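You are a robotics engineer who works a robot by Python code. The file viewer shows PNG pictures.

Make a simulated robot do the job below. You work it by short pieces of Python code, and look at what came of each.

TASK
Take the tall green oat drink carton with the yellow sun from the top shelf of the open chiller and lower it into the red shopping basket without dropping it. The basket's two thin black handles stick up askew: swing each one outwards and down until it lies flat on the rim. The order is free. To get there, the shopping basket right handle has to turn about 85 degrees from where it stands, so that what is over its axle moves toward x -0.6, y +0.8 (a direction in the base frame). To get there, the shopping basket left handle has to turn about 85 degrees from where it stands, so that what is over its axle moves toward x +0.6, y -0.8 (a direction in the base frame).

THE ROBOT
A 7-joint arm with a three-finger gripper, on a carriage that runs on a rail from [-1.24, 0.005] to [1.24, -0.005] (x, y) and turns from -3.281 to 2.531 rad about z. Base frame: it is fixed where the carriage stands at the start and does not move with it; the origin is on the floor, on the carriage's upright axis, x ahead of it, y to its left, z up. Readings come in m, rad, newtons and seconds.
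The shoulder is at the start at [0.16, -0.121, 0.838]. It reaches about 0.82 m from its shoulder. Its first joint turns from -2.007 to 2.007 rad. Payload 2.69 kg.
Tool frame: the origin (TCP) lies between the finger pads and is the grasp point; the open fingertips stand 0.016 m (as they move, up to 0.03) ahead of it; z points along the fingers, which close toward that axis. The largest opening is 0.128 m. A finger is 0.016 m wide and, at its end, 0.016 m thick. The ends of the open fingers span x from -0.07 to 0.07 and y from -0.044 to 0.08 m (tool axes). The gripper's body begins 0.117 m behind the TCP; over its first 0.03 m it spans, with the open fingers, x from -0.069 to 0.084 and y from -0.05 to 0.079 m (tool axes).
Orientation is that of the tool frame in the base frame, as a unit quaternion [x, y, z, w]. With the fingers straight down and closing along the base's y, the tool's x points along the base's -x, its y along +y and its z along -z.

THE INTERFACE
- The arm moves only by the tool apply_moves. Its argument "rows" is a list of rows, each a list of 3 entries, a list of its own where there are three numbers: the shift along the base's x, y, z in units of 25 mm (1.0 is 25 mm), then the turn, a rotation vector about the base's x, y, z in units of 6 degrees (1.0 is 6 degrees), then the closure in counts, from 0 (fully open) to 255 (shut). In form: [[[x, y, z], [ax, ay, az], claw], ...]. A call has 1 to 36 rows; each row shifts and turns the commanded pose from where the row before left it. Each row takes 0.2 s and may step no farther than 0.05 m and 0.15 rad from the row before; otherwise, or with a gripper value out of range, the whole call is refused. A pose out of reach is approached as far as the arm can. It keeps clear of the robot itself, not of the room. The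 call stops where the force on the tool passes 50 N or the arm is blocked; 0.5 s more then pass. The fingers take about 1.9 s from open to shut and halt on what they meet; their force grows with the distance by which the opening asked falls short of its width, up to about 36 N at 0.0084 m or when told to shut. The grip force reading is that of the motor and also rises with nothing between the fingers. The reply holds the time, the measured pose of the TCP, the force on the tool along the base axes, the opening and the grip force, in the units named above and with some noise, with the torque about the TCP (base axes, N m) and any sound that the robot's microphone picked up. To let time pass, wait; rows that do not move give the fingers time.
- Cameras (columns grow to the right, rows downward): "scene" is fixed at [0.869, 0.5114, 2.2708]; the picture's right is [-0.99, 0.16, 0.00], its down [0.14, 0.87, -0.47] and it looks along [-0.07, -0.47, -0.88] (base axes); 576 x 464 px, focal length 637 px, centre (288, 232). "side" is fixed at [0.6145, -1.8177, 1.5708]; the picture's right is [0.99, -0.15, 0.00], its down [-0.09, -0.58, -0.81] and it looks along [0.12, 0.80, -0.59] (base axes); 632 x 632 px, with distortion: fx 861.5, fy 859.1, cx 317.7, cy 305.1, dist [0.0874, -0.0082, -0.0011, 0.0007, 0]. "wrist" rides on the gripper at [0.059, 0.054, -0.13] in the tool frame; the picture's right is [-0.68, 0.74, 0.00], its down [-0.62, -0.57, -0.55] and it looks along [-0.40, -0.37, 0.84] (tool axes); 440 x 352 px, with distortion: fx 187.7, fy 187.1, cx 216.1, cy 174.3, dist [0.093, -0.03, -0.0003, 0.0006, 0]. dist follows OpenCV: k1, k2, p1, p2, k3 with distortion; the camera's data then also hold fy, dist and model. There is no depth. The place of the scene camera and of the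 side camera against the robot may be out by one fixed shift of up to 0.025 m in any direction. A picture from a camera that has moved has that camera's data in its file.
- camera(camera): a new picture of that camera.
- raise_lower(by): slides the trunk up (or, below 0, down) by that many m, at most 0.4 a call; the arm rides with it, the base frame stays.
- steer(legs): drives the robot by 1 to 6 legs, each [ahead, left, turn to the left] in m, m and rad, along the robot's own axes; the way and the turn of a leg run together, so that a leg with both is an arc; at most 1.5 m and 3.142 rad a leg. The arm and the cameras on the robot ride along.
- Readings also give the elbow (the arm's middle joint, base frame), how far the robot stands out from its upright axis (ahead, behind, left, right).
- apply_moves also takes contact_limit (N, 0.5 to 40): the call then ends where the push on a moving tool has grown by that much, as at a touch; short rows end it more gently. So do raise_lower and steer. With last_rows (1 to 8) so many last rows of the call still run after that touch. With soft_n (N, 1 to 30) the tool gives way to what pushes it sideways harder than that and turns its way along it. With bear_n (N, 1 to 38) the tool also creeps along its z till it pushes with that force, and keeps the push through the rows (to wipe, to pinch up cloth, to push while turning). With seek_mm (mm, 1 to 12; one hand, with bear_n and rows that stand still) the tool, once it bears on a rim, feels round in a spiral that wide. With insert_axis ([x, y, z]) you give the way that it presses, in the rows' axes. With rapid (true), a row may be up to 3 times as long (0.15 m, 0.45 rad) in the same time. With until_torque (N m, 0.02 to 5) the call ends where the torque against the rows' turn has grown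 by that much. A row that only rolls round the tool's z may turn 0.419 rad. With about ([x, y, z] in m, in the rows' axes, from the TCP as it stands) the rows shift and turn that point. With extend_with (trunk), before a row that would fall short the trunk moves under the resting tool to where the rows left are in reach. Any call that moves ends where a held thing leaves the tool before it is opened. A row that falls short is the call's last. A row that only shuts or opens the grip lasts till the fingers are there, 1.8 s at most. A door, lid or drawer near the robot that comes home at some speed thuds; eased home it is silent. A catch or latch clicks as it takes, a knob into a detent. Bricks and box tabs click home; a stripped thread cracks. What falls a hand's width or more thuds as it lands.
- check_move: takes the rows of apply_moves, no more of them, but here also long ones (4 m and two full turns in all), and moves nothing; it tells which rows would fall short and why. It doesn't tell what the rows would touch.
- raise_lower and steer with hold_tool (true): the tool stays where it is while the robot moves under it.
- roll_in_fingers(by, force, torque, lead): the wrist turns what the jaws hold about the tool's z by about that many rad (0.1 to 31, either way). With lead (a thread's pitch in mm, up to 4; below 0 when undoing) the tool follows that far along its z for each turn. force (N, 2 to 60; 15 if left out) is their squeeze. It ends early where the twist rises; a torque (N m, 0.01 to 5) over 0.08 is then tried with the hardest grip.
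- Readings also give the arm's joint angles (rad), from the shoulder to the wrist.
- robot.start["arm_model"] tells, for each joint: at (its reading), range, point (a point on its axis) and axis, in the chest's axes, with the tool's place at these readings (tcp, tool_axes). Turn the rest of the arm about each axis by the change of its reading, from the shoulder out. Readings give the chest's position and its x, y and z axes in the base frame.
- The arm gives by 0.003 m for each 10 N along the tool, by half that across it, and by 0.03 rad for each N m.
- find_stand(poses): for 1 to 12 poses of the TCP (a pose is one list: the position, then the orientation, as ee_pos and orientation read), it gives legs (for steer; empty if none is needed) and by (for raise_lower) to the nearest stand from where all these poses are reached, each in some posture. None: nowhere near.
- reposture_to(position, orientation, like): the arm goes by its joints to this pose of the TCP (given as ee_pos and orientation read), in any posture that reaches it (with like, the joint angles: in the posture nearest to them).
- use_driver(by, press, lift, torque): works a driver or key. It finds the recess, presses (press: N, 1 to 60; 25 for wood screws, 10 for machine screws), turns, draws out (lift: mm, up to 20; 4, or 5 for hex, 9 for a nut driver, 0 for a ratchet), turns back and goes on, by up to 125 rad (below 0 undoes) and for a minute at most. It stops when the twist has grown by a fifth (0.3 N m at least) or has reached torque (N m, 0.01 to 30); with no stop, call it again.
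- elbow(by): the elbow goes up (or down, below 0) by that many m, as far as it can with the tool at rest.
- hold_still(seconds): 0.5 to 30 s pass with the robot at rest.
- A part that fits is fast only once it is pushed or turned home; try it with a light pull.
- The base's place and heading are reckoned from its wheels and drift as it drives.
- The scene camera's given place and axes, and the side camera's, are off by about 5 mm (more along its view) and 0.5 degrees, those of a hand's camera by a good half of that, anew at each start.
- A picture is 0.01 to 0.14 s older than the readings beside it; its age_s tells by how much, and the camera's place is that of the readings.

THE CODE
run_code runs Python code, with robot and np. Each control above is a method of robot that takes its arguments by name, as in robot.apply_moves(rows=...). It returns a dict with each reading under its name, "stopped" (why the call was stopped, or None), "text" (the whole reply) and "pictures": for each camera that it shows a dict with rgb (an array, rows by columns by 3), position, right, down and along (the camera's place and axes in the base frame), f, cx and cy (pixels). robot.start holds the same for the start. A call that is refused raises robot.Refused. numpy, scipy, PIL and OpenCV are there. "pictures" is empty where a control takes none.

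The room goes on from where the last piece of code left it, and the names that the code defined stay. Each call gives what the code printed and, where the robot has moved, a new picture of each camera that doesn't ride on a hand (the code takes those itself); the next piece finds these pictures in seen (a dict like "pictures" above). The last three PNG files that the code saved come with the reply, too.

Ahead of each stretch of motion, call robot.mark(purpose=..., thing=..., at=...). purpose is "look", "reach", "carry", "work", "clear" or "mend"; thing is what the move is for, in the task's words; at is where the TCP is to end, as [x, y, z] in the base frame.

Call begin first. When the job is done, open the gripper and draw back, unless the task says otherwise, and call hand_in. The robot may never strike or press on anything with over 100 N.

Request:
begin()

```text
The code runs in /workdir/runs/start0.
t: 0.0
ee_pos: [0.3836, -0.225, 1.0013]
orientation: [0.0, 1.0, 0.0, 0.002]
ft_force: [-0.3, -0.1, 0.4]
wrist_torque: [0.01, -0.01, -0.02]
width: 0.1281
grip_force: 0.1
joint angles: [0.883, -0.45, 0.065, 1.031, -1.239, 2.801, -1.67]
elbow: [0.2094, -0.1435, 1.1407]
trunk travel left (down, up): [-0.475, 0.515]
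robot x, y, heading: [0.0017, -0.0, -0.001]
stands out: [1.45, 1.45, 0.219, 0.275]
chest position: [0.0005, 0.0001, 0.8572]
chest axes: [[1.0, 0.0, 0.0], [0.0, 1.0, 0.0], [0.0, 0.0, 1.0]]
at 0 s; pictures: scene, side
```

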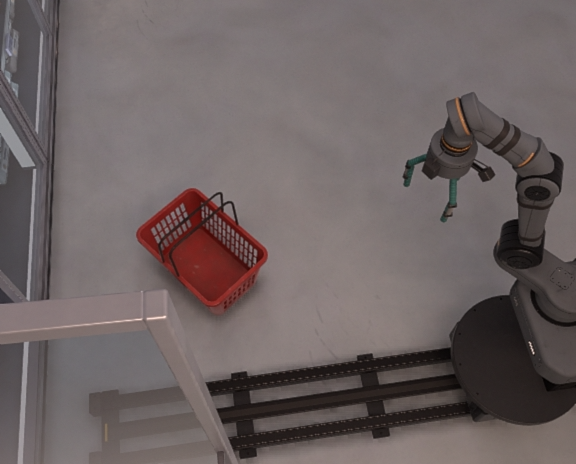

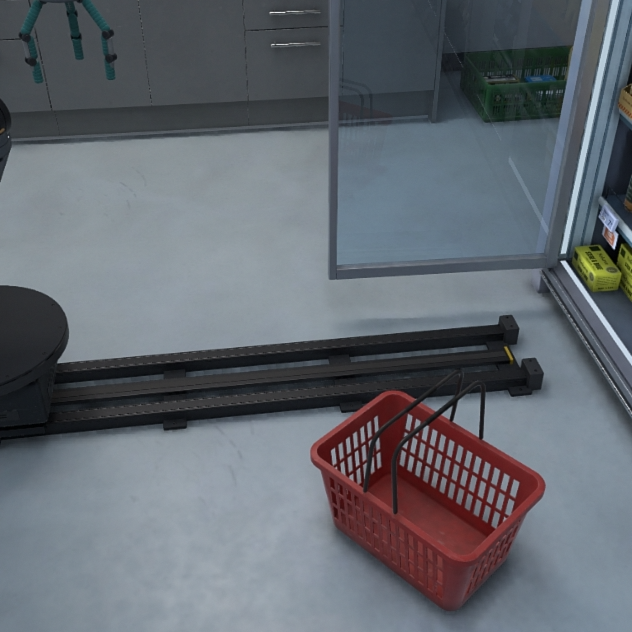

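```python
import numpy as np, cv2
from PIL import Image
s=robot.start
print({k:v for k,v in s.items() if k not in('pictures','text')})
for k,p in s['pictures'].items(): print(k,{a:b for a,b in p.items() if a!='rgb'})
w=robot.camera(camera='wrist')
print(w['text'])
p=w['pictures']['wrist'];print({a:b for a,b in p.items() if a!='rgb'})
def save(img,name,sc=2,box=None):
    if box: img=img[box[1]:box[3],box[0]:box[2]]
    Image.fromarray(img).resize((int(img.shape[1]*sc),int(img.shape[0]*sc)),Image.BICUBIC).save(name)
save(p['rgb'],'w.png',2)
save(s['pictures']['scene']['rgb'],'a.png',6,(120,170,290,330))
save(s['pictures']['side']['rgb'],'b.png',4,(295,350,565,620))
```

```text
{'stopped': None, 't': 0.0, 'ee_pos': [0.3836, -0.225, 1.0013], 'orientation': [0.0, 1.0, 0.0, 0.002], 'ft_force': [-0.3, -0.1, 0.4], 'wrist_torque': [0.01, -0.01, -0.02], 'width': 0.1281, 'grip_force': 0.1, 'joint angles': [0.883, -0.45, 0.065, 1.031, -1.239, 2.801, -1.67], 'elbow': [0.2094, -0.1435, 1.1407], 'trunk travel left (down, up)': [-0.475, 0.515], 'robot x, y, heading': [0.0017, -0.0, -0.001], 'stands out': [1.45, 1.45, 0.219, 0.275], 'chest position': [0.0005, 0.0001, 0.8572], 'chest axes': [[1.0, 0.0, 0.0], [0.0, 1.0, 0.0], [0.0, 0.0, 1.0]], 'arm_model': {'at': [0.88261, -0.45099, 0.06493, 1.03097, -1.23883, 2.80073, -1.67045], 'range': [[-1.95477, 1.95477], [-2.35619, 2.35619], [-0.31416, 2.70526], [0.03491, 2.56563], [-2.86234, 2.86234], [-2.86234, 2.86234], [-3.00197, 3.00197]], 'point': [[0.06, 0.0, -0.1], [0.1597, -0.1213, -0.02], [0.1597, -0.1213, 0.0], [0.2085, -0.1437, 0.2843], [0.2542, -0.1648, 0.3496], [0.3822, -0.2237, 0.4221], [0.3823, -0.2237, 0.3521]], 'axis': [[0.0, 0.0, -1.0], [0.0, 0.0, -1.0], [0.4183, 0.9083, 0.0], [0.4183, 0.9083, 0.0], [0.8078, -0.3721, 0.4572], [0.8621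, -0.0863, -0.4994], [0.0009, 0.0002, -1.0]], 'slides': [False, False, False, False, False, False, False], 'tcp': [0.3825, -0.2237, 0.1421], 'tool_axes': [[-1.0, 0.0003, -0.0009], [0.0003, 1.0, 0.0002], [0.0009, 0.0002, -1.0]]}}
scene {'position': array([0.869 , 0.5114, 2.2708]), 'right': array([-0.9878,  0.1556,  0.    ]), 'down': array([ 0.137 ,  0.8696, -0.4744]), 'along': array([-0.0738, -0.4686, -0.8803]), 'f': 637.4, 'cx': 288.0, 'cy': 232.0, 'age_s': 0.073}
wrist {'position': array([ 0.3227, -0.1701,  1.1311]), 'right': array([ 6.764e-01,  7.365e-01, -1.000e-04]), 'down': array([ 0.6153, -0.5651,  0.5496]), 'along': array([ 0.4048, -0.3719, -0.8354]), 'f': 187.7, 'cx': 216.1, 'cy': 174.3, 'fy': 187.1, 'dist': array([ 0.093 , -0.03  , -0.0003,  0.0006,  0.    ]), 'model': 'radial', 'age_s': 0.015}
side {'position': array([ 0.6145, -1.8177,  1.5708]), 'right': array([ 0.989, -0.148,  0.   ]), 'down': array([-0.087 , -0.5811, -0.8091]), 'along': array([ 0.1197,  0.8002, -0.5876]), 'f': 861.5, 'cx': 317.7, 'cy': 305.1, 'fy': 859.1, 'dist': array([ 0.0874, -0.0082, -0.0011,  0.0007,  0.    ]), 'model': 'radial', 'age_s': 0.106}
taken
{'position': array([ 0.3227, -0.1701,  1.1311]), 'right': array([ 6.764e-01,  7.365e-01, -1.000e-04]), 'down': array([ 0.6153, -0.5651,  0.5496]), 'along': array([ 0.4048, -0.3719, -0.8354]), 'f': 187.7, 'cx': 216.1, 'cy': 174.3, 'fy': 187.1, 'dist': array([ 0.093 , -0.03  , -0.0003,  0.0006,  0.    ]), 'model': 'radial', 'age_s': 0.015}
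at 0 s; pictures: w.png, a.png, b.png
```

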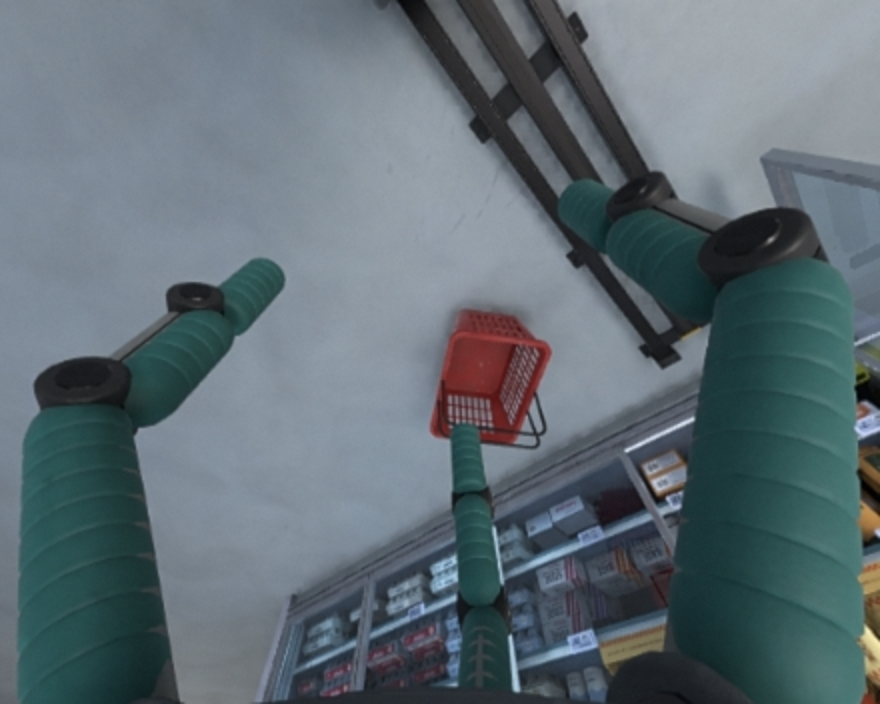

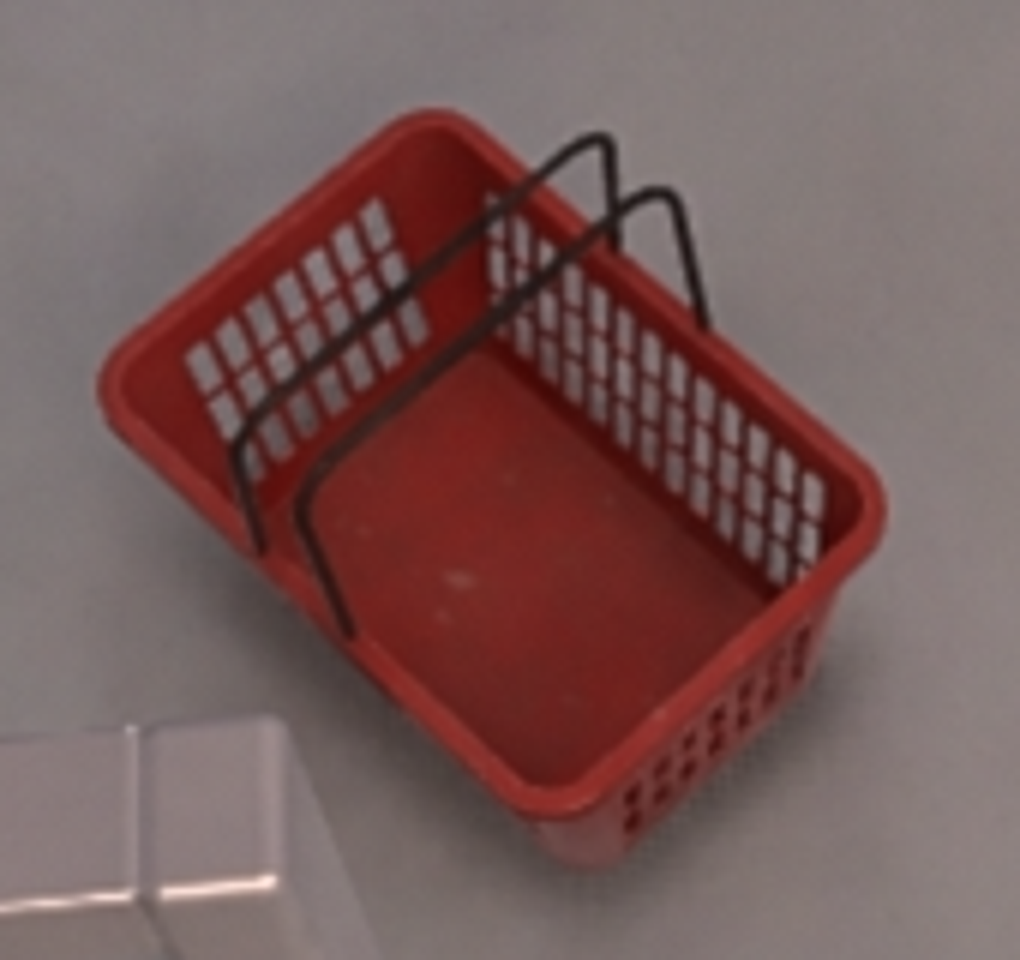

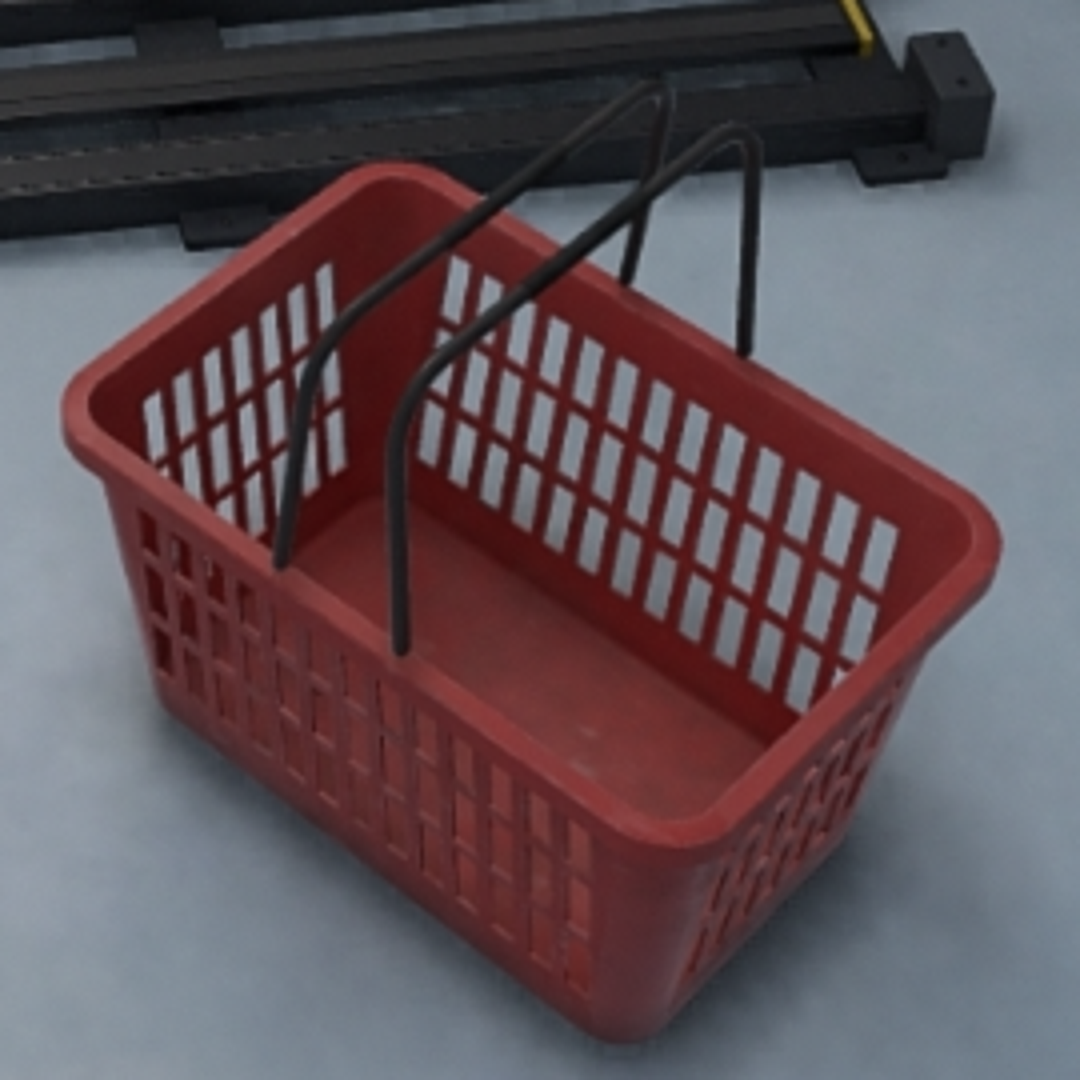

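```python
from scipy.spatial.transform import Rotation as Rot
from scipy.optimize import least_squares
np.set_printoptions(precision=4,suppress=True)
def KD(p):
    K=np.array([[p['f'],0,p['cx']],[0,p.get('fy',p['f']),p['cy']],[0,0,1.]])
    return K,np.array(p.get('dist',np.zeros(5)),float)
def Rc(p): return np.array([p['right'],p['down'],p['along']])
def ray(p,uv):
    K,D=KD(p)
    n=cv2.undistortPointsIter(np.array([[uv]],float),K,D,None,None,(3,100,1e-9))[0,0]
    d=Rc(p).T@np.array([n[0],n[1],1]);return np.array(p['position']),d/np.linalg.norm(d)
def proj(p,X):
    K,D=KD(p);X=np.atleast_2d(X).astype(float)
    c=(X-p['position'])@Rc(p).T
    return cv2.projectPoints(c,np.zeros(3),np.zeros(3),K,D)[0][:,0]
def tri(*obs):
    A=np.zeros((3,3));b=np.zeros(3);rs=[]
    for p,uv in obs:
        o,d=ray(p,uv);M=np.eye(3)-np.outer(d,d);A+=M;b+=M@o;rs.append((o,M))
    X=np.linalg.solve(A,b)
    return X,np.array([np.linalg.norm(M@(X-o)) for o,M in rs])
def onpl(p,uv,v,ax=2):
    o,d=ray(p,uv);return o+d*(v-o[ax])/d[ax]
SC=s['pictures']['scene'];SD=s['pictures']['side'];W0=p
fa=lambda u,v:(120+(u+.5)/6-.5,170+(v+.5)/6-.5)
fb=lambda u,v:(295+(u+.5)/4-.5,350+(v+.5)/4-.5)
fw=lambda u,v:((u+.5)/2-.5,(v+.5)/2-.5)
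# scene picture is rotated ~180 vs side
pts={'R_near(-x,-y)':((705,328),(281,567)),'L_near':((616,248),(402,653)),'R_far':((349,636),(627,284)),'L_far':((261,553),(744,355)),
'c_+y':((548,812),(392,162)),'c_-x':((884,510),(64,410)),'c_-y':((436,110),(665,845)),'c_+x':((100,385),(1000,540)),
'Rtop near':((668,190),(322,348)),'Ltop near':((603,135),(412,392)),'Rtop far':((305,492),(655,88)),'Ltop far':((237,440),(742,130))}
for k,(a,b) in pts.items(): print(k,*tri((SC,fa(*a)),(SD,fb(*b))))
print('door bottom corner', onpl(SD,(331,279),0.15),onpl(SD,(331,279),0.1), tri((SD,(331,279)),(W0,fw(762,157))))
print('door hinge', onpl(SD,(556,264),0.15))
print('chiller floor', onpl(SD,(540,291),0),onpl(SD,(631,420),0),onpl(SC,(56,30),0),onpl(SC,(48,280),0))
print('door top', onpl(SC,(165,292),1.9),onpl(SC,(0,305),1.9))
print('rail end',tri((SD,(541,387)),(W0,fw(664,368))),onpl(SD,(541,387),0))
save(SD['rgb'],'a.png',4,(470,0,632,330))
save(SC['rgb'],'b.png',3,(0,0,260,464))
```

```text
R_near(-x,-y) [ 0.8824 -0.64    0.2243] [0.0055 0.0055]
L_near [ 0.9305 -0.7044  0.2254] [0.0058 0.0058]
R_far [ 1.1128 -0.4668  0.2263] [0.0055 0.0055]
L_far [ 1.1605 -0.5293  0.2257] [0.0056 0.0056]
c_+y [ 1.0082 -0.3408  0.2201] [0.0047 0.0047]
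c_-x [ 0.7906 -0.5047  0.2141] [0.0048 0.0048]
c_-y [ 1.0308 -0.8276  0.2173] [0.0041 0.0041]
c_+x [ 1.2534 -0.6655  0.2135] [0.007 0.007]
Rtop near [ 0.8944 -0.6452  0.3826] [0.0077 0.0077]
Ltop near [ 0.9283 -0.6853  0.3877] [0.0088 0.0088]
Rtop far [ 1.1106 -0.4823  0.3833] [0.0041 0.0041]
Ltop far [ 1.1459 -0.521   0.3828] [0.0042 0.0042]
door bottom corner [0.9618 0.2404 0.15  ] [0.974  0.3128 0.1   ] (array([0.9671, 0.3195, 0.0866]), array([0.0113, 0.0113]))
door hinge [1.6373 0.2185 0.15  ]
chiller floor [1.6391 0.2924 0.    ] [ 1.6621 -0.3019 -0.    ] [ 1.6228 -1.9799  0.    ] [ 1.6336 -0.6331  0.    ]
door top [0.921  0.3443 1.9   ] [1.023  0.3371 1.9   ]
rail end (array([ 1.5007, -0.1161, -0.0175]), array([0.0106, 0.0106])) [ 1.4801 -0.1458 -0.    ]
at 0 s; pictures: a.png, b.png
```

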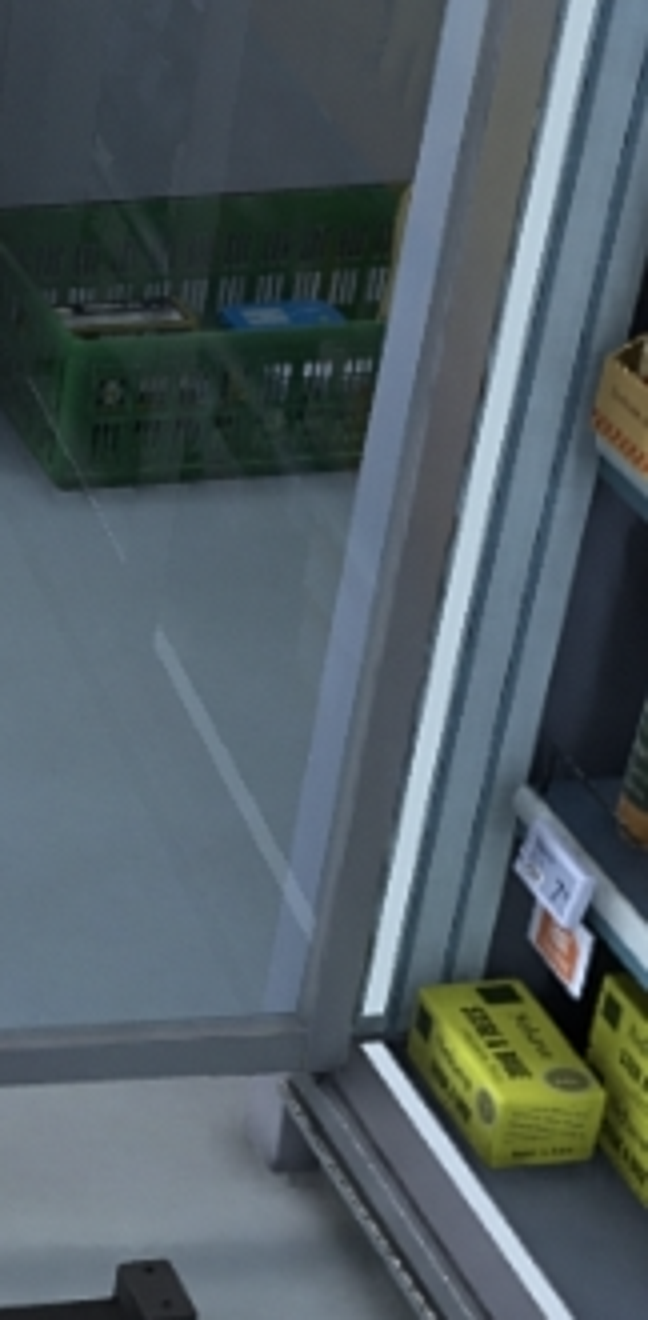

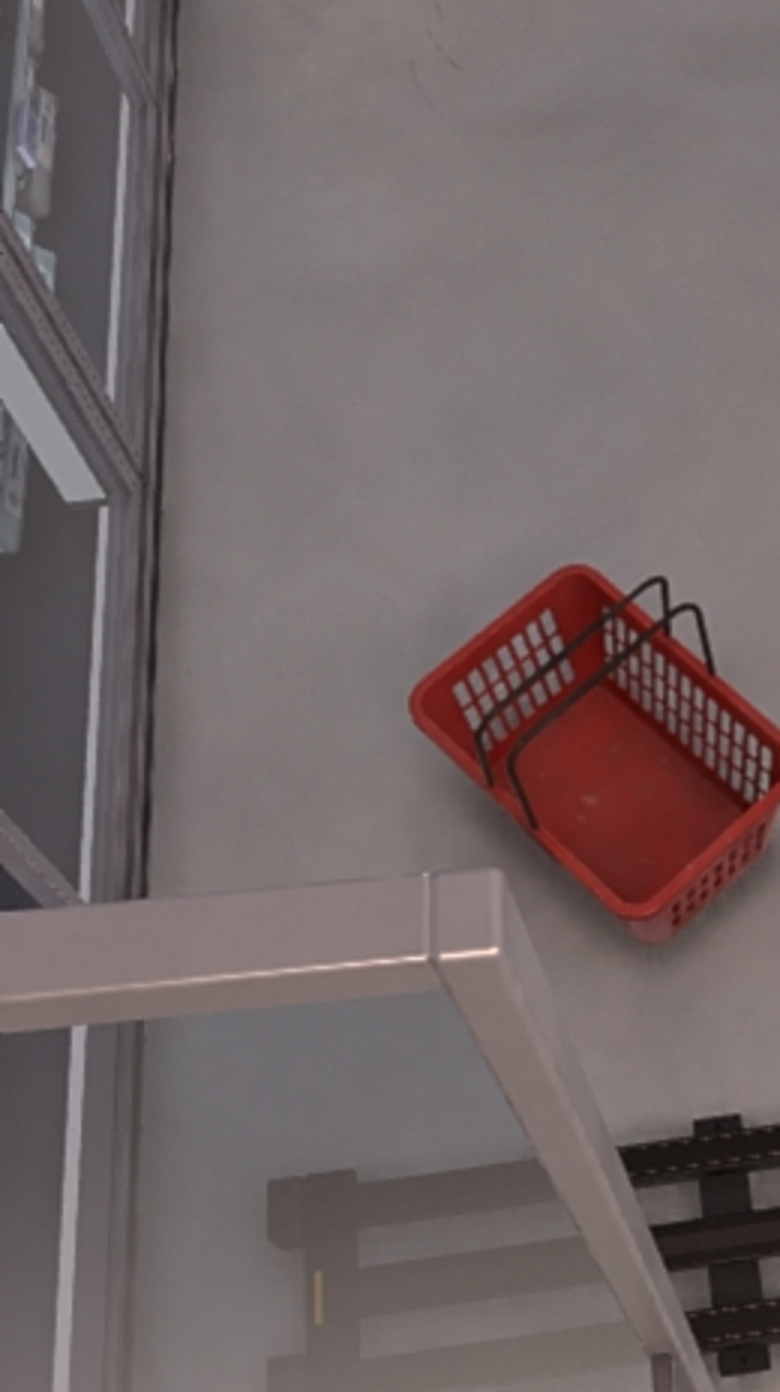

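```python
AM=s['arm_model'];q0=np.array(AM['at']);RNG=np.array(AM['range']);PT=np.array(AM['point']);AX=np.array(AM['axis']);AX/=np.linalg.norm(AX,axis=1)[:,None]
def fk(q,chest,hd=0,full=False):
    R=Rot.from_rotvec([0,0,hd]).as_matrix();t=np.array(chest,float);js=[]
    for i in range(7):
        js.append(R@PT[i]+t)
        Ri=Rot.from_rotvec(AX[i]*(q[i]-q0[i])).as_matrix()
        t=t+R@(PT[i]-Ri@PT[i]);R=R@Ri
    P=R@np.array(AM['tcp'])+t;Rt=R@np.array(AM['tool_axes']).T
    return (P,Rt,np.array(js)) if full else (P,Rt)
def ik(P,R,chest,hd,qi,w=0.003):
    def f(q):
        p,r=fk(q,chest,hd);return np.r_[p-P,0.3*Rot.from_matrix(r@R.T).as_rotvec(),w*(q-qi)]
    r=least_squares(f,np.clip(qi,RNG[:,0]+1e-3,RNG[:,1]-1e-3),bounds=(RNG[:,0],RNG[:,1]))
    return r.x,np.linalg.norm(r.fun[:6])
def frame(z,y):
    z=np.array(z,float);z/=np.linalg.norm(z);y=np.array(y,float);y=y-z*(y@z);y/=np.linalg.norm(y);return np.c_[np.cross(y,z),y,z]
U=np.array([.6,-.8,0]);V=np.array([.8,.6,0]);Z=np.array([0,0,1.]);C=np.array([1.0215,-.585,.225])
def Rt(t): t=np.radians(t);return frame(-Z*np.cos(t)+U*np.sin(t),-U)
def bar(side,a,L=.165): a=np.radians(a);return C+side*U*(.04+L*np.sin(a))+Z*L*np.cos(a)
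for bx,hd,dz in [(0.8,0,-.3),(0.9,0,-.3),(0.9,0,-.4),(0.95,0,-.4),(0.85,-.6,-.4)]:
    ch=[bx,0,.857+dz];q=q0.copy();print(bx,hd,dz)
    for P,R in [(C+Z*.3,Rt(10)),(C+Z*.18,Rt(5)),(bar(-1,45)+.03*Z,Rt(0)),(bar(-1,90)+.03*Z,Rt(0)),(bar(1,0)+.02*Z,Rt(20)),(bar(1,45)+.02*Z,Rt(25)),(bar(1,90)+.03*Z-.012*U,Rt(25))]:
        q,e=ik(P,R,ch,hd,q);print('  ',P,q.round(2),round(e,4))
poses=[list(P)+list(Rot.from_matrix(R).as_quat()) for P,R in [(C+Z*.18,Rt(5)),(bar(-1,90)+.03*Z,Rt(0)),(bar(1,90)+.03*Z,Rt(25))]]
print(robot.find_stand(poses=poses)['text'])
```

```text
0.8 0 -0.3
   [ 1.0215 -0.585   0.525 ] [ 1.56 -0.32  0.53  1.13 -0.41  1.57 -2.36] 0.0001
   [ 1.0215 -0.585   0.405 ] [ 1.59 -0.37  0.69  1.34 -0.3   1.21 -2.21] 0.0001
   [ 0.9275 -0.4597  0.3717] [ 1.77 -0.5   0.4   2.04 -0.21  0.81 -2.12] 0.0001
   [ 0.8985 -0.421   0.255 ] [ 1.87 -0.6   0.68  2.28 -0.05  0.21 -1.97] 0.0001
   [ 1.0455 -0.617   0.41  ] [ 1.68 -0.47  0.62  1.52 -0.05  0.77 -2.16] 0.0001
   [ 1.1155 -0.7103  0.3617] [ 1.5  -0.3   1.02  0.96 -0.05  0.86 -2.18] 0.0001
   [ 1.1373 -0.7394  0.255 ] [ 1.34 -0.1   1.45  0.48 -0.07  0.94 -2.23] 0.0003
0.9 0 -0.3
   [ 1.0215 -0.585   0.525 ] [ 1.69 -0.25  0.46  1.26 -0.35  1.52 -2.55] 0.0002
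   [ 1.0215 -0.585   0.405 ] [ 1.69 -0.28  0.62  1.47 -0.26  1.14 -2.39] 0.0001
   [ 0.9275 -0.4597  0.3717] [ 1.86 -0.32  0.37  2.1  -0.2   0.78 -2.38] 0.0001
   [ 0.8985 -0.421   0.255 ] [ 1.94 -0.35  0.67  2.33 -0.04  0.17 -2.28] 0.0001
   [ 1.0455 -0.617   0.41  ] [ 1.78 -0.37  0.56  1.64  0.07  0.75 -2.44] 0.0001
   [ 1.1155 -0.7103  0.3617] [ 1.64 -0.28  0.92  1.18  0.09  0.77 -2.41] 0.0001
   [ 1.1373 -0.7394  0.255 ] [ 1.57 -0.21  1.27  0.88  0.13  0.71 -2.41] 0.0001
0.9 0 -0.4
   [ 1.0215 -0.585   0.525 ] [ 1.59 -0.11  0.6   0.55 -0.77  2.33 -2.95] 0.0002
   [ 1.0215 -0.585   0.405 ] [ 1.6  -0.16  0.53  1.2  -0.43  1.59 -2.57] 0.0002
   [ 0.9275 -0.4597  0.3717] [ 1.74 -0.15  0.17  1.9  -0.35  1.25 -2.58] 0.0001
   [ 0.8985 -0.421   0.255 ] [ 1.79 -0.11  0.31  2.3  -0.16  0.61 -2.47] 0.0001
   [ 1.0455 -0.617   0.41  ] [ 1.63 -0.16  0.43  1.42 -0.11  1.17 -2.53] 0.0001
   [ 1.1155 -0.7103  0.3617] [ 1.53 -0.12  0.8   0.99 -0.07  1.14 -2.45] 0.0001
   [ 1.1373 -0.7394  0.255 ] [ 1.5  -0.12  1.07  0.9   0.01  0.93 -2.42] 0.0
0.95 0 -0.4
   [ 1.0215 -0.585   0.525 ] [ 1.75 -0.21  0.6   0.57 -0.75  2.32 -3.  ] 0.0015
   [ 1.0215 -0.585   0.405 ] [ 1.92 -0.46  0.57  1.13 -0.44  1.63 -2.59] 0.0002
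   [ 0.9275 -0.4597  0.3717] [ 1.95 -0.31  0.21  1.86 -0.35  1.27 -2.64] 0.0001
   [ 0.8985 -0.421   0.255 ] [ 1.95 -0.19  0.34  2.25 -0.16  0.63 -2.57] 0.0001
   [ 1.0455 -0.617   0.41  ] [ 1.77 -0.22  0.43  1.41 -0.09  1.2  -2.62] 0.0001
   [ 1.1155 -0.7103  0.3617] [ 1.65 -0.18  0.78  1.03 -0.04  1.13 -2.53] 0.0001
   [ 1.1373 -0.7394  0.255 ] [ 1.62 -0.18  1.04  0.96  0.06  0.91 -2.5 ] 0.0
0.85 -0.6 -0.4
   [ 1.0215 -0.585   0.525 ] [ 1.11 -0.45  0.48  0.78 -0.68  2.13 -2.62] 0.0001
   [ 1.0215 -0.585   0.405 ] [ 1.3  -0.73  0.55  1.18 -0.45  1.59 -2.3 ] 0.0001
   [ 0.9275 -0.4597  0.3717] [ 1.58 -0.99  0.22  1.84 -0.36  1.28 -2.19] 0.0001
   [ 0.8985 -0.421   0.255 ] [ 1.75 -1.16  0.38  2.18 -0.17  0.68 -2.01] 0.0001
   [ 1.0455 -0.617   0.41  ] [ 1.4  -0.83  0.46  1.36 -0.21  1.15 -2.17] 0.0001
   [ 1.1155 -0.7103  0.3617] [ 1.2  -0.62  0.8   1.   -0.16  1.09 -2.16] 0.0001
   [ 1.1373 -0.7394  0.255 ] [ 1.16 -0.59  1.06  0.9  -0.09  0.88 -2.13] 0.0
legs: [[0.9039, -0.0036, 0.0], [0.0, 0.0, -0.524]]
by: -0.3
at 0 s; pictures: scene, side
```

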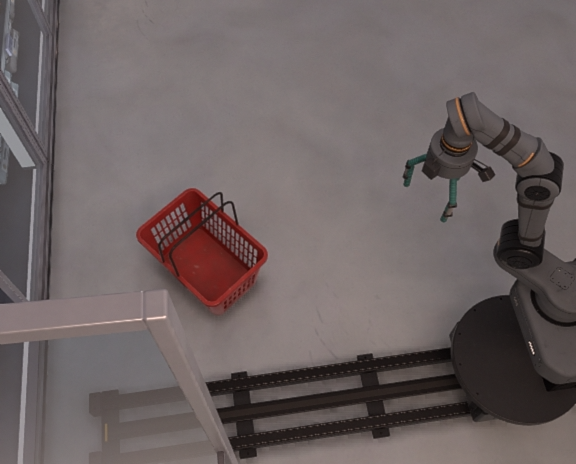

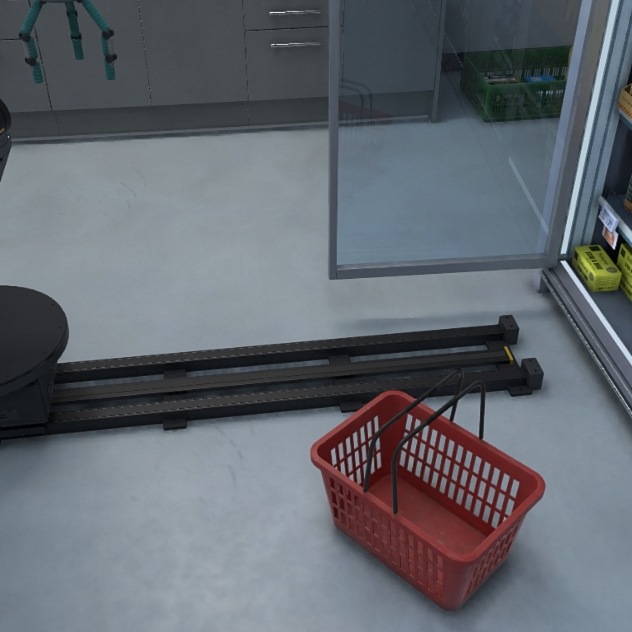

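```python
def show(r): print({k:r.get(k) for k in ('stopped','t','ee_pos','orientation','ft_force','wrist_torque','width','grip_force','joint angles','elbow','robot x, y, heading','chest position','trunk travel left (down, up)','stands out')})
def wr(): return robot.camera(camera='wrist')['pictures']['wrist']
robot.mark(purpose='reach',thing='shopping basket right handle',at=[1.02,-0.585,0.41])
r=robot.steer(legs=[[0.9,-0.003,0],[0,0,-0.6]]);print(r['text'])
W1=wr();save(W1['rgb'],'w1.png',2)
if not r['stopped']:
    r=robot.raise_lower(by=-0.33);print(r['text'])
    W2=wr();save(W2['rgb'],'w2.png',3)
```

```text
t: 6.5
ee_pos: [1.0934, -0.4007, 0.9997]
orientation: [0.287, 0.958, 0.0, 0.001]
ft_force: [0.5, 0.3, -0.1]
wrist_torque: [-0.02, -0.02, 0.02]
width: 0.1281
grip_force: 0.1
joint angles: [0.883, -0.45, 0.065, 1.031, -1.237, 2.801, -1.67]
elbow: [0.9911, -0.2378, 1.1415]
trunk travel left (down, up): [-0.475, 0.515]
robot x, y, heading: [0.8956, -0.0035, -0.581]
stands out: [0.53, 2.031, 0.405, 1.384]
chest position: [0.8979, -0.0037, 0.8584]
chest axes: [[0.8352, -0.55, 0.0], [0.55, 0.8352, -0.0002], [0.0001, 0.0002, 1.0]]
t: 11.0
ee_pos: [1.0926, -0.4013, 0.6697]
orientation: [0.287, 0.958, 0.0, 0.001]
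ft_force: [-0.1, 0.4, -0.2]
wrist_torque: [-0.01, -0.03, -0.03]
width: 0.1281
grip_force: 0.1
joint angles: [0.878, -0.445, 0.065, 1.03, -1.241, 2.803, -1.676]
elbow: [0.9915, -0.2399, 0.8117]
trunk travel left (down, up): [-0.145, 0.845]
robot x, y, heading: [0.8956, -0.0035, -0.581]
stands out: [0.53, 2.03, 0.405, 1.385]
chest position: [0.8962, -0.0032, 0.5274]
chest axes: [[0.8349, -0.5504, 0.0], [0.5504, 0.8349, 0.0], [0.0, 0.0, 1.0]]
at 11 s; pictures: scene, side, w1.png, w2.png
```

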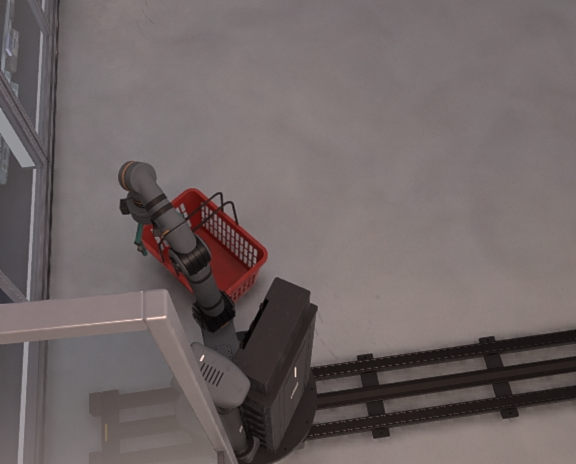

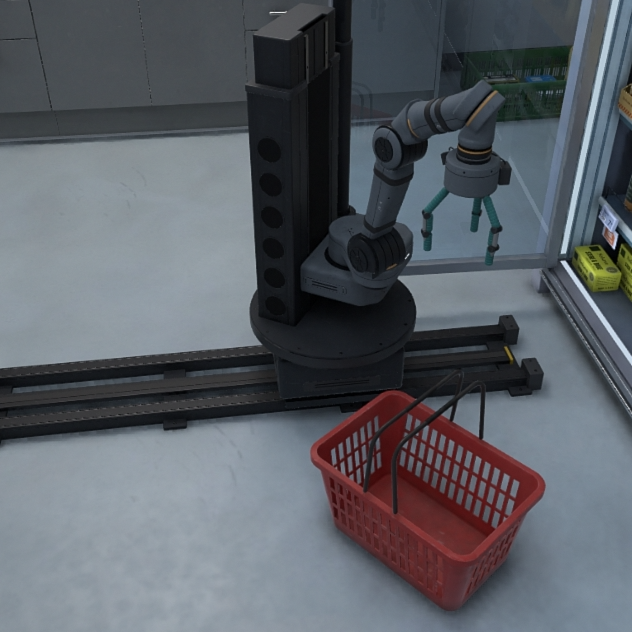

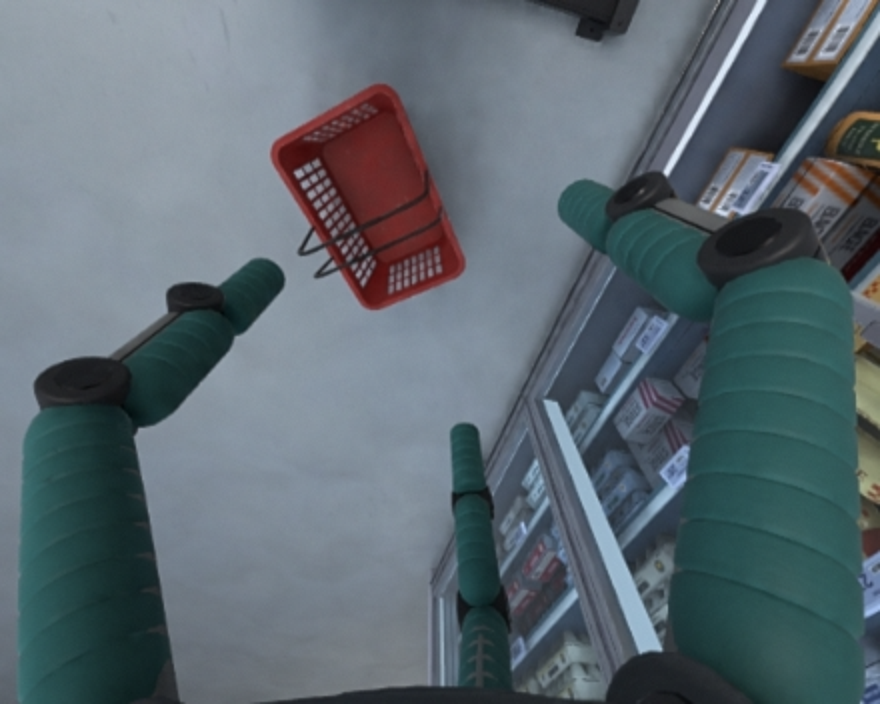

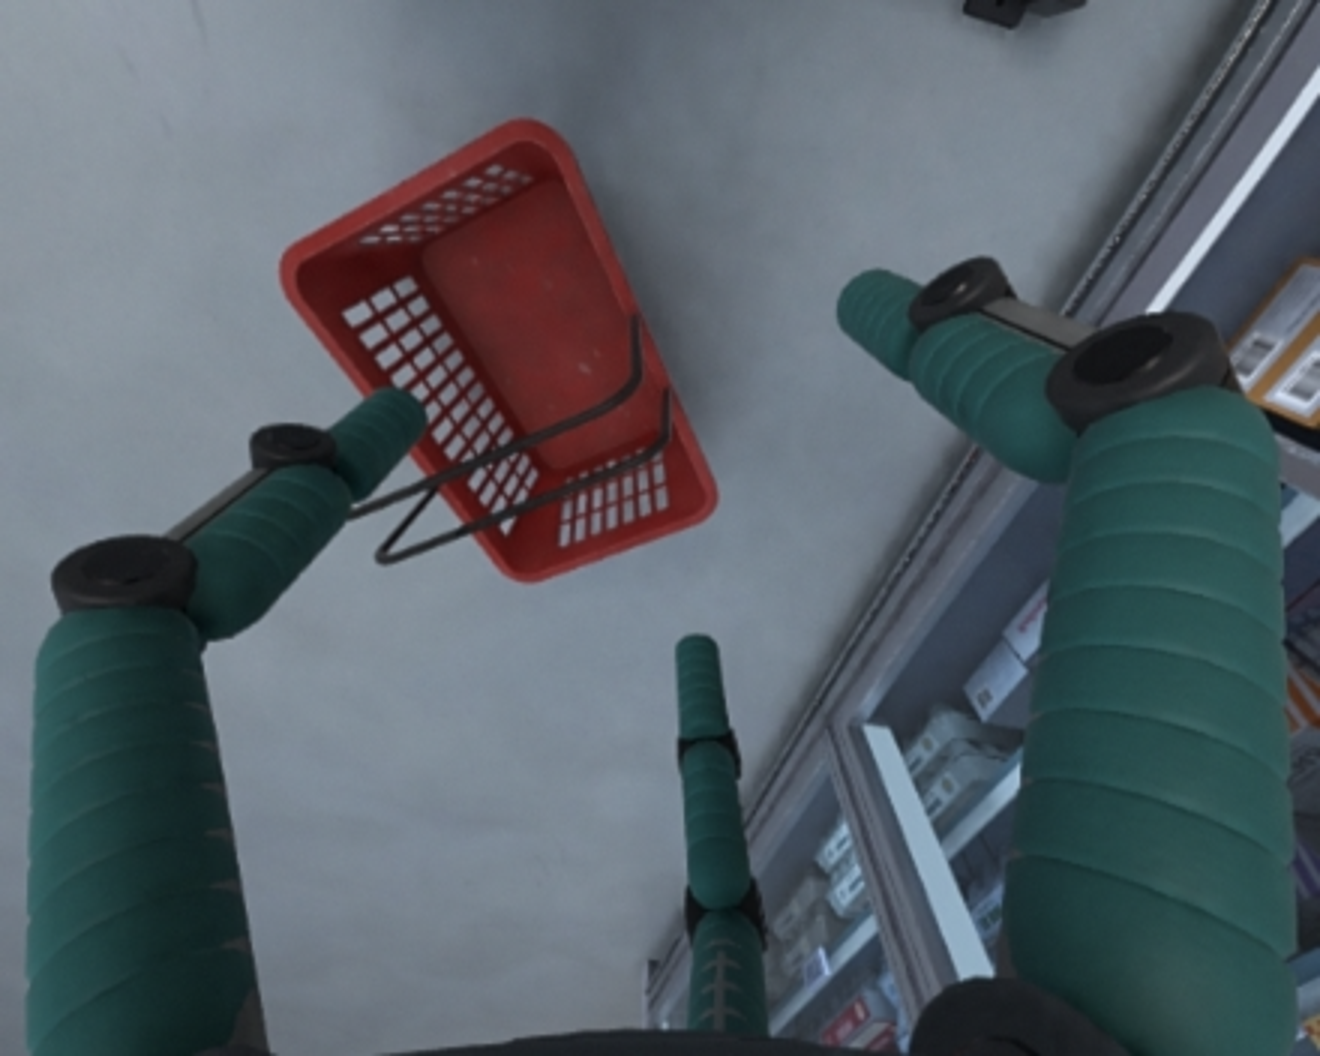

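```python
def pose(r): return np.array(r['ee_pos']),Rot.from_quat(r['orientation']).as_matrix()
def overlay(p,lines,name,sc=3,box=None,pts=None):
    img=p['rgb'];ox=oy=0
    if box: img=img[box[1]:box[3],box[0]:box[2]];ox,oy=box[:2]
    im=np.array(Image.fromarray(img).resize((img.shape[1]*sc,img.shape[0]*sc),Image.BICUBIC))
    T=lambda X:((proj(p,X)-[ox,oy]+.5)*sc-.5).round().astype(np.int32)
    for L in lines:
        L=np.array(L);L=np.vstack([np.linspace(a,b,8) for a,b in zip(L[:-1],L[1:])])
        cv2.polylines(im,[T(L)],False,(255,255,0),1,cv2.LINE_AA)
    if pts is not None:
        for u in T(pts): cv2.circle(im,tuple(int(a) for a in u),3,(255,0,255),1,cv2.LINE_AA)
    Image.fromarray(im).save(name)
P,R=pose(r);r2=r;S2=seen
tips=np.array([[0,.072,.016],[.0624,-.036,.016],[-.0624,-.036,.016]])@R.T+P
T3={k:tri((SC,fa(*a)),(SD,fb(*b)))[0] for k,(a,b) in pts.items()}
lines=[[T3['R_near(-x,-y)'],T3['Rtop near'],T3['Rtop far'],T3['R_far']],[T3['L_near'],T3['Ltop near'],T3['Ltop far'],T3['L_far']],[T3[k] for k in('c_+y','c_-x','c_-y','c_+x','c_+y')]]
overlay(W2,lines,'a.png',6,(80,25,260,205))
overlay(seen['side'],[],'b.png',6,(400,140,530,280),tips)
overlay(seen['scene'],[],'c.png',8,(100,150,200,270),tips)
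f3=lambda u,v:((u+.5)/3-.5,(v+.5)/3-.5)
print(tri((W1,fw(427,171)),(W2,f3(636,317))),T3['R_far'],onpl(W2,f3(636,317),.225))
print(tri((W1,fw(444,208)),(W2,f3(668,391))),T3['L_far'],onpl(W2,f3(668,391),.225))
print(T3['L_near'],onpl(W2,f3(434,489),.225))
```

```text
(array([ 1.0902, -0.4378,  0.3122]), array([0.0006, 0.0006])) [ 1.1128 -0.4668  0.2263] [ 1.0939 -0.4583  0.225 ]
(array([ 1.1402, -0.5044,  0.2743]), array([0.0027, 0.0027])) [ 1.1605 -0.5293  0.2257] [ 1.1436 -0.5223  0.225 ]
[ 0.9305 -0.7044  0.2254] [ 0.9107 -0.7038  0.225 ]
at 11 s; pictures: a.png, b.png, c.png
```

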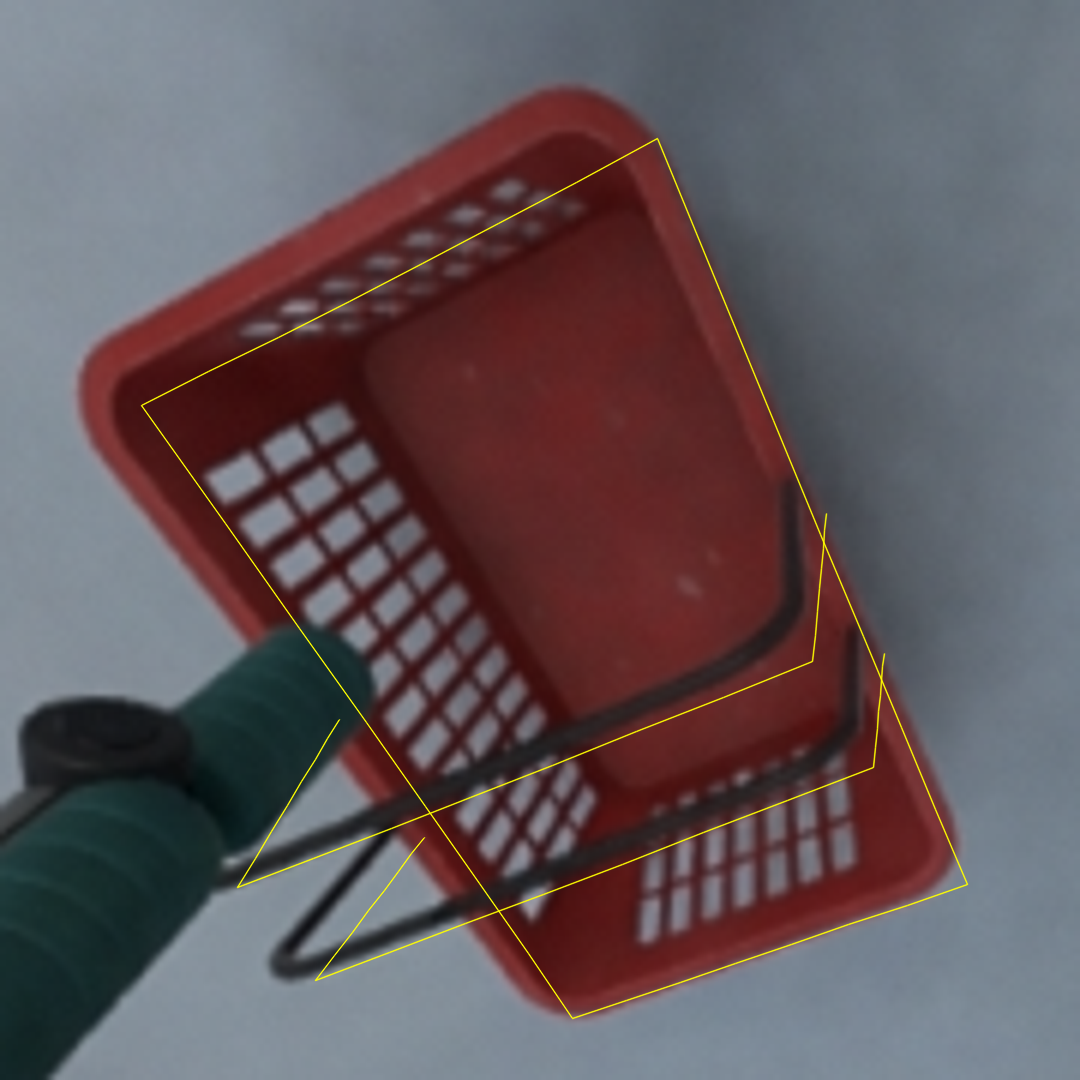

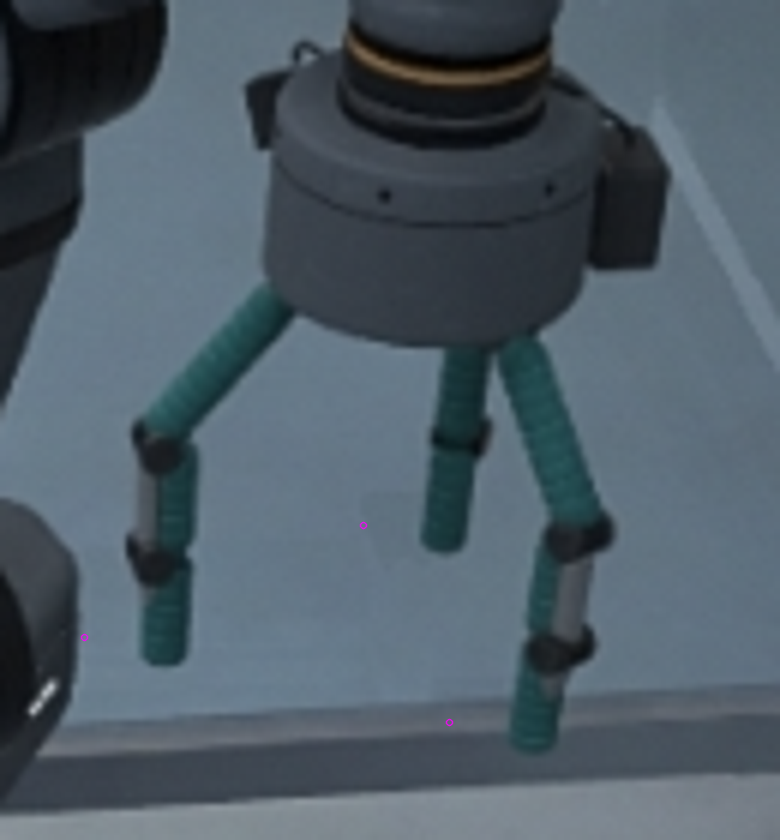

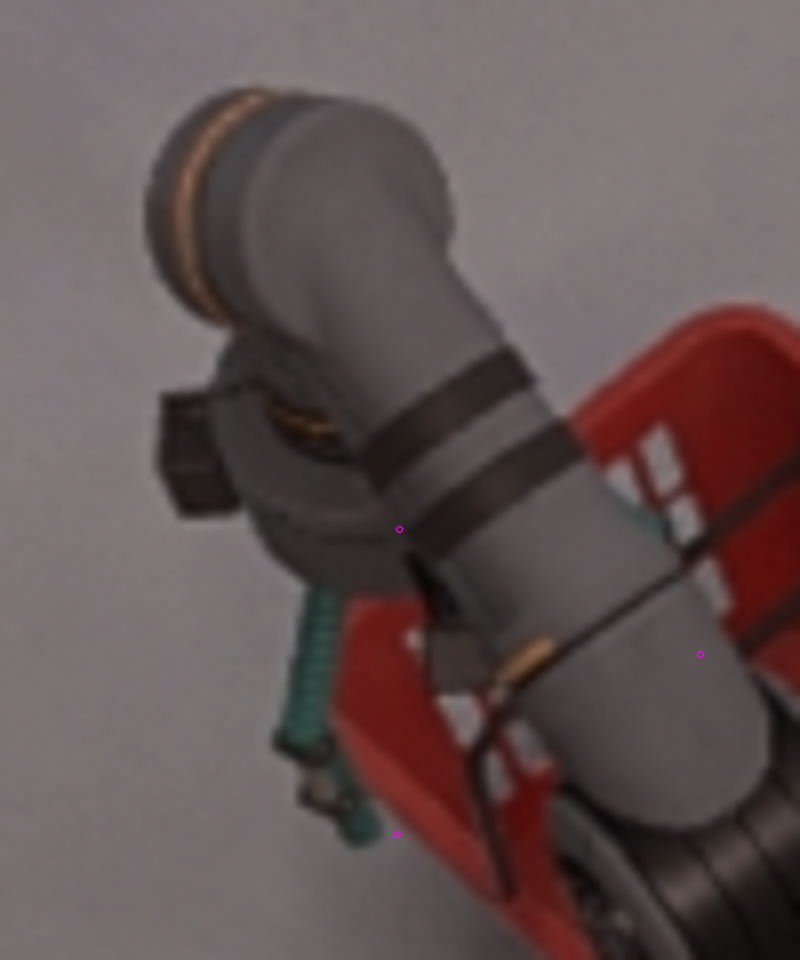

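```python
from scipy.spatial.transform import Slerp
from scipy.interpolate import CubicSpline,PchipInterpolator
def rows_from(ps,claws):
    rows=[]
    for (Pa,Ra),(Pb,Rb),c in zip(ps[:-1],ps[1:],claws):
        rows.append([((Pb-Pa)/.025).tolist(),(Rot.from_matrix(Rb@Ra.T).as_rotvec()/np.radians(6)).tolist(),int(c)])
    return rows
def path(way,step=.03,astep=.1,ease=True,smooth=True):
    Ps=np.array([w[0] for w in way]);Rs=Rot.from_matrix([w[1] for w in way])
    d=[max(np.linalg.norm(Ps[i+1]-Ps[i])/step,(Rs[i+1]*Rs[i].inv()).magnitude()/astep,1e-3) for i in range(len(way)-1)]
    t=np.r_[0,np.cumsum(d)];n=int(np.ceil(t[-1]))+(2 if ease else 0)
    w=np.ones(n)
    if ease and n>=4: w[[0,-1]]=.35;w[[1,-2]]=.7
    u=np.r_[0,np.cumsum(w)];u=np.clip(u/u[-1]*t[-1],0,t[-1])
    pp=PchipInterpolator(t,Ps)(u) if smooth else np.array([np.interp(u,t,Ps[:,k]) for k in range(3)]).T
    return list(zip(pp,Slerp(t,Rs)(u).as_matrix()))
C=np.array([1.002,-.579,.23])
ps=path([pose(r),(C+Z*.25,Rt(5))]);rows=rows_from(ps,[250]*40)
c=robot.check_move(rows=rows);print(len(rows),c['text'],[k for k in c])
```

```text
15 every row is in reach ['stopped', 'text', 'every row is in reach', 'pictures']
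at 11 s; pictures: scene, side
```

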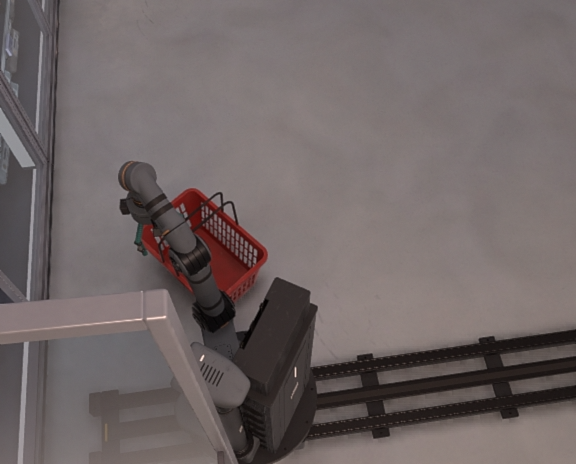

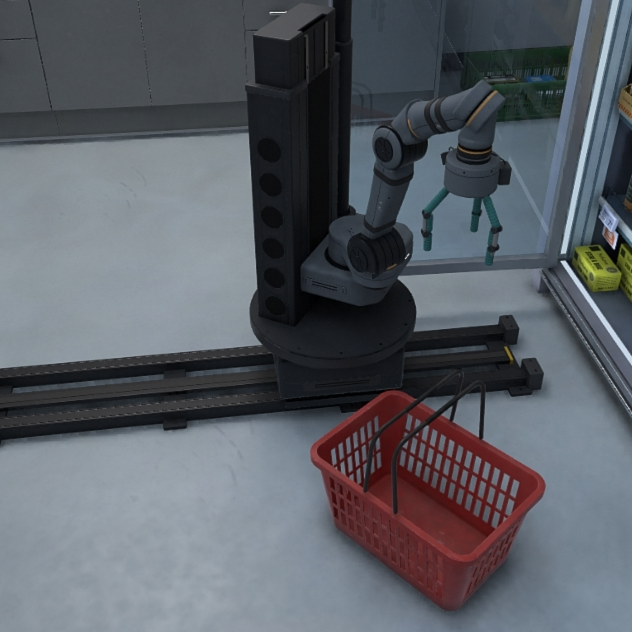

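```python
robot.mark(purpose='reach',thing='shopping basket right handle',at=ps[-1][0].tolist())
r=robot.apply_moves(rows=rows);show(r);cmd=ps[-1];r3=r
W3=wr();save(W3['rgb'],'w3.png',3)
S3={k:robot.camera(camera=k)['pictures'][k] for k in('scene','side')}
save(S3['side']['rgb'],'b.png',5,(340,240,540,520))
```

```text
{'stopped': None, 't': 14.5, 'ee_pos': [1.0018, -0.5778, 0.4805], 'orientation': [-0.316, 0.948, -0.041, 0.015], 'ft_force': [1.2, 1.0, -0.2], 'wrist_torque': [0.03, 0.0, 0.0], 'width': 0.0026, 'grip_force': 0.3, 'joint angles': [1.286, -0.529, 0.414, 1.381, -0.403, 1.51, -2.431], 'elbow': [0.9347, -0.3322, 0.7781], 'robot x, y, heading': [0.8956, -0.0035, -0.581], 'chest position': [0.8962, -0.0032, 0.5274], 'trunk travel left (down, up)': [-0.145, 0.845], 'stands out': [0.53, 2.03, 0.405, 1.385]}
at 14 s; pictures: scene, side, w3.png, b.png
```

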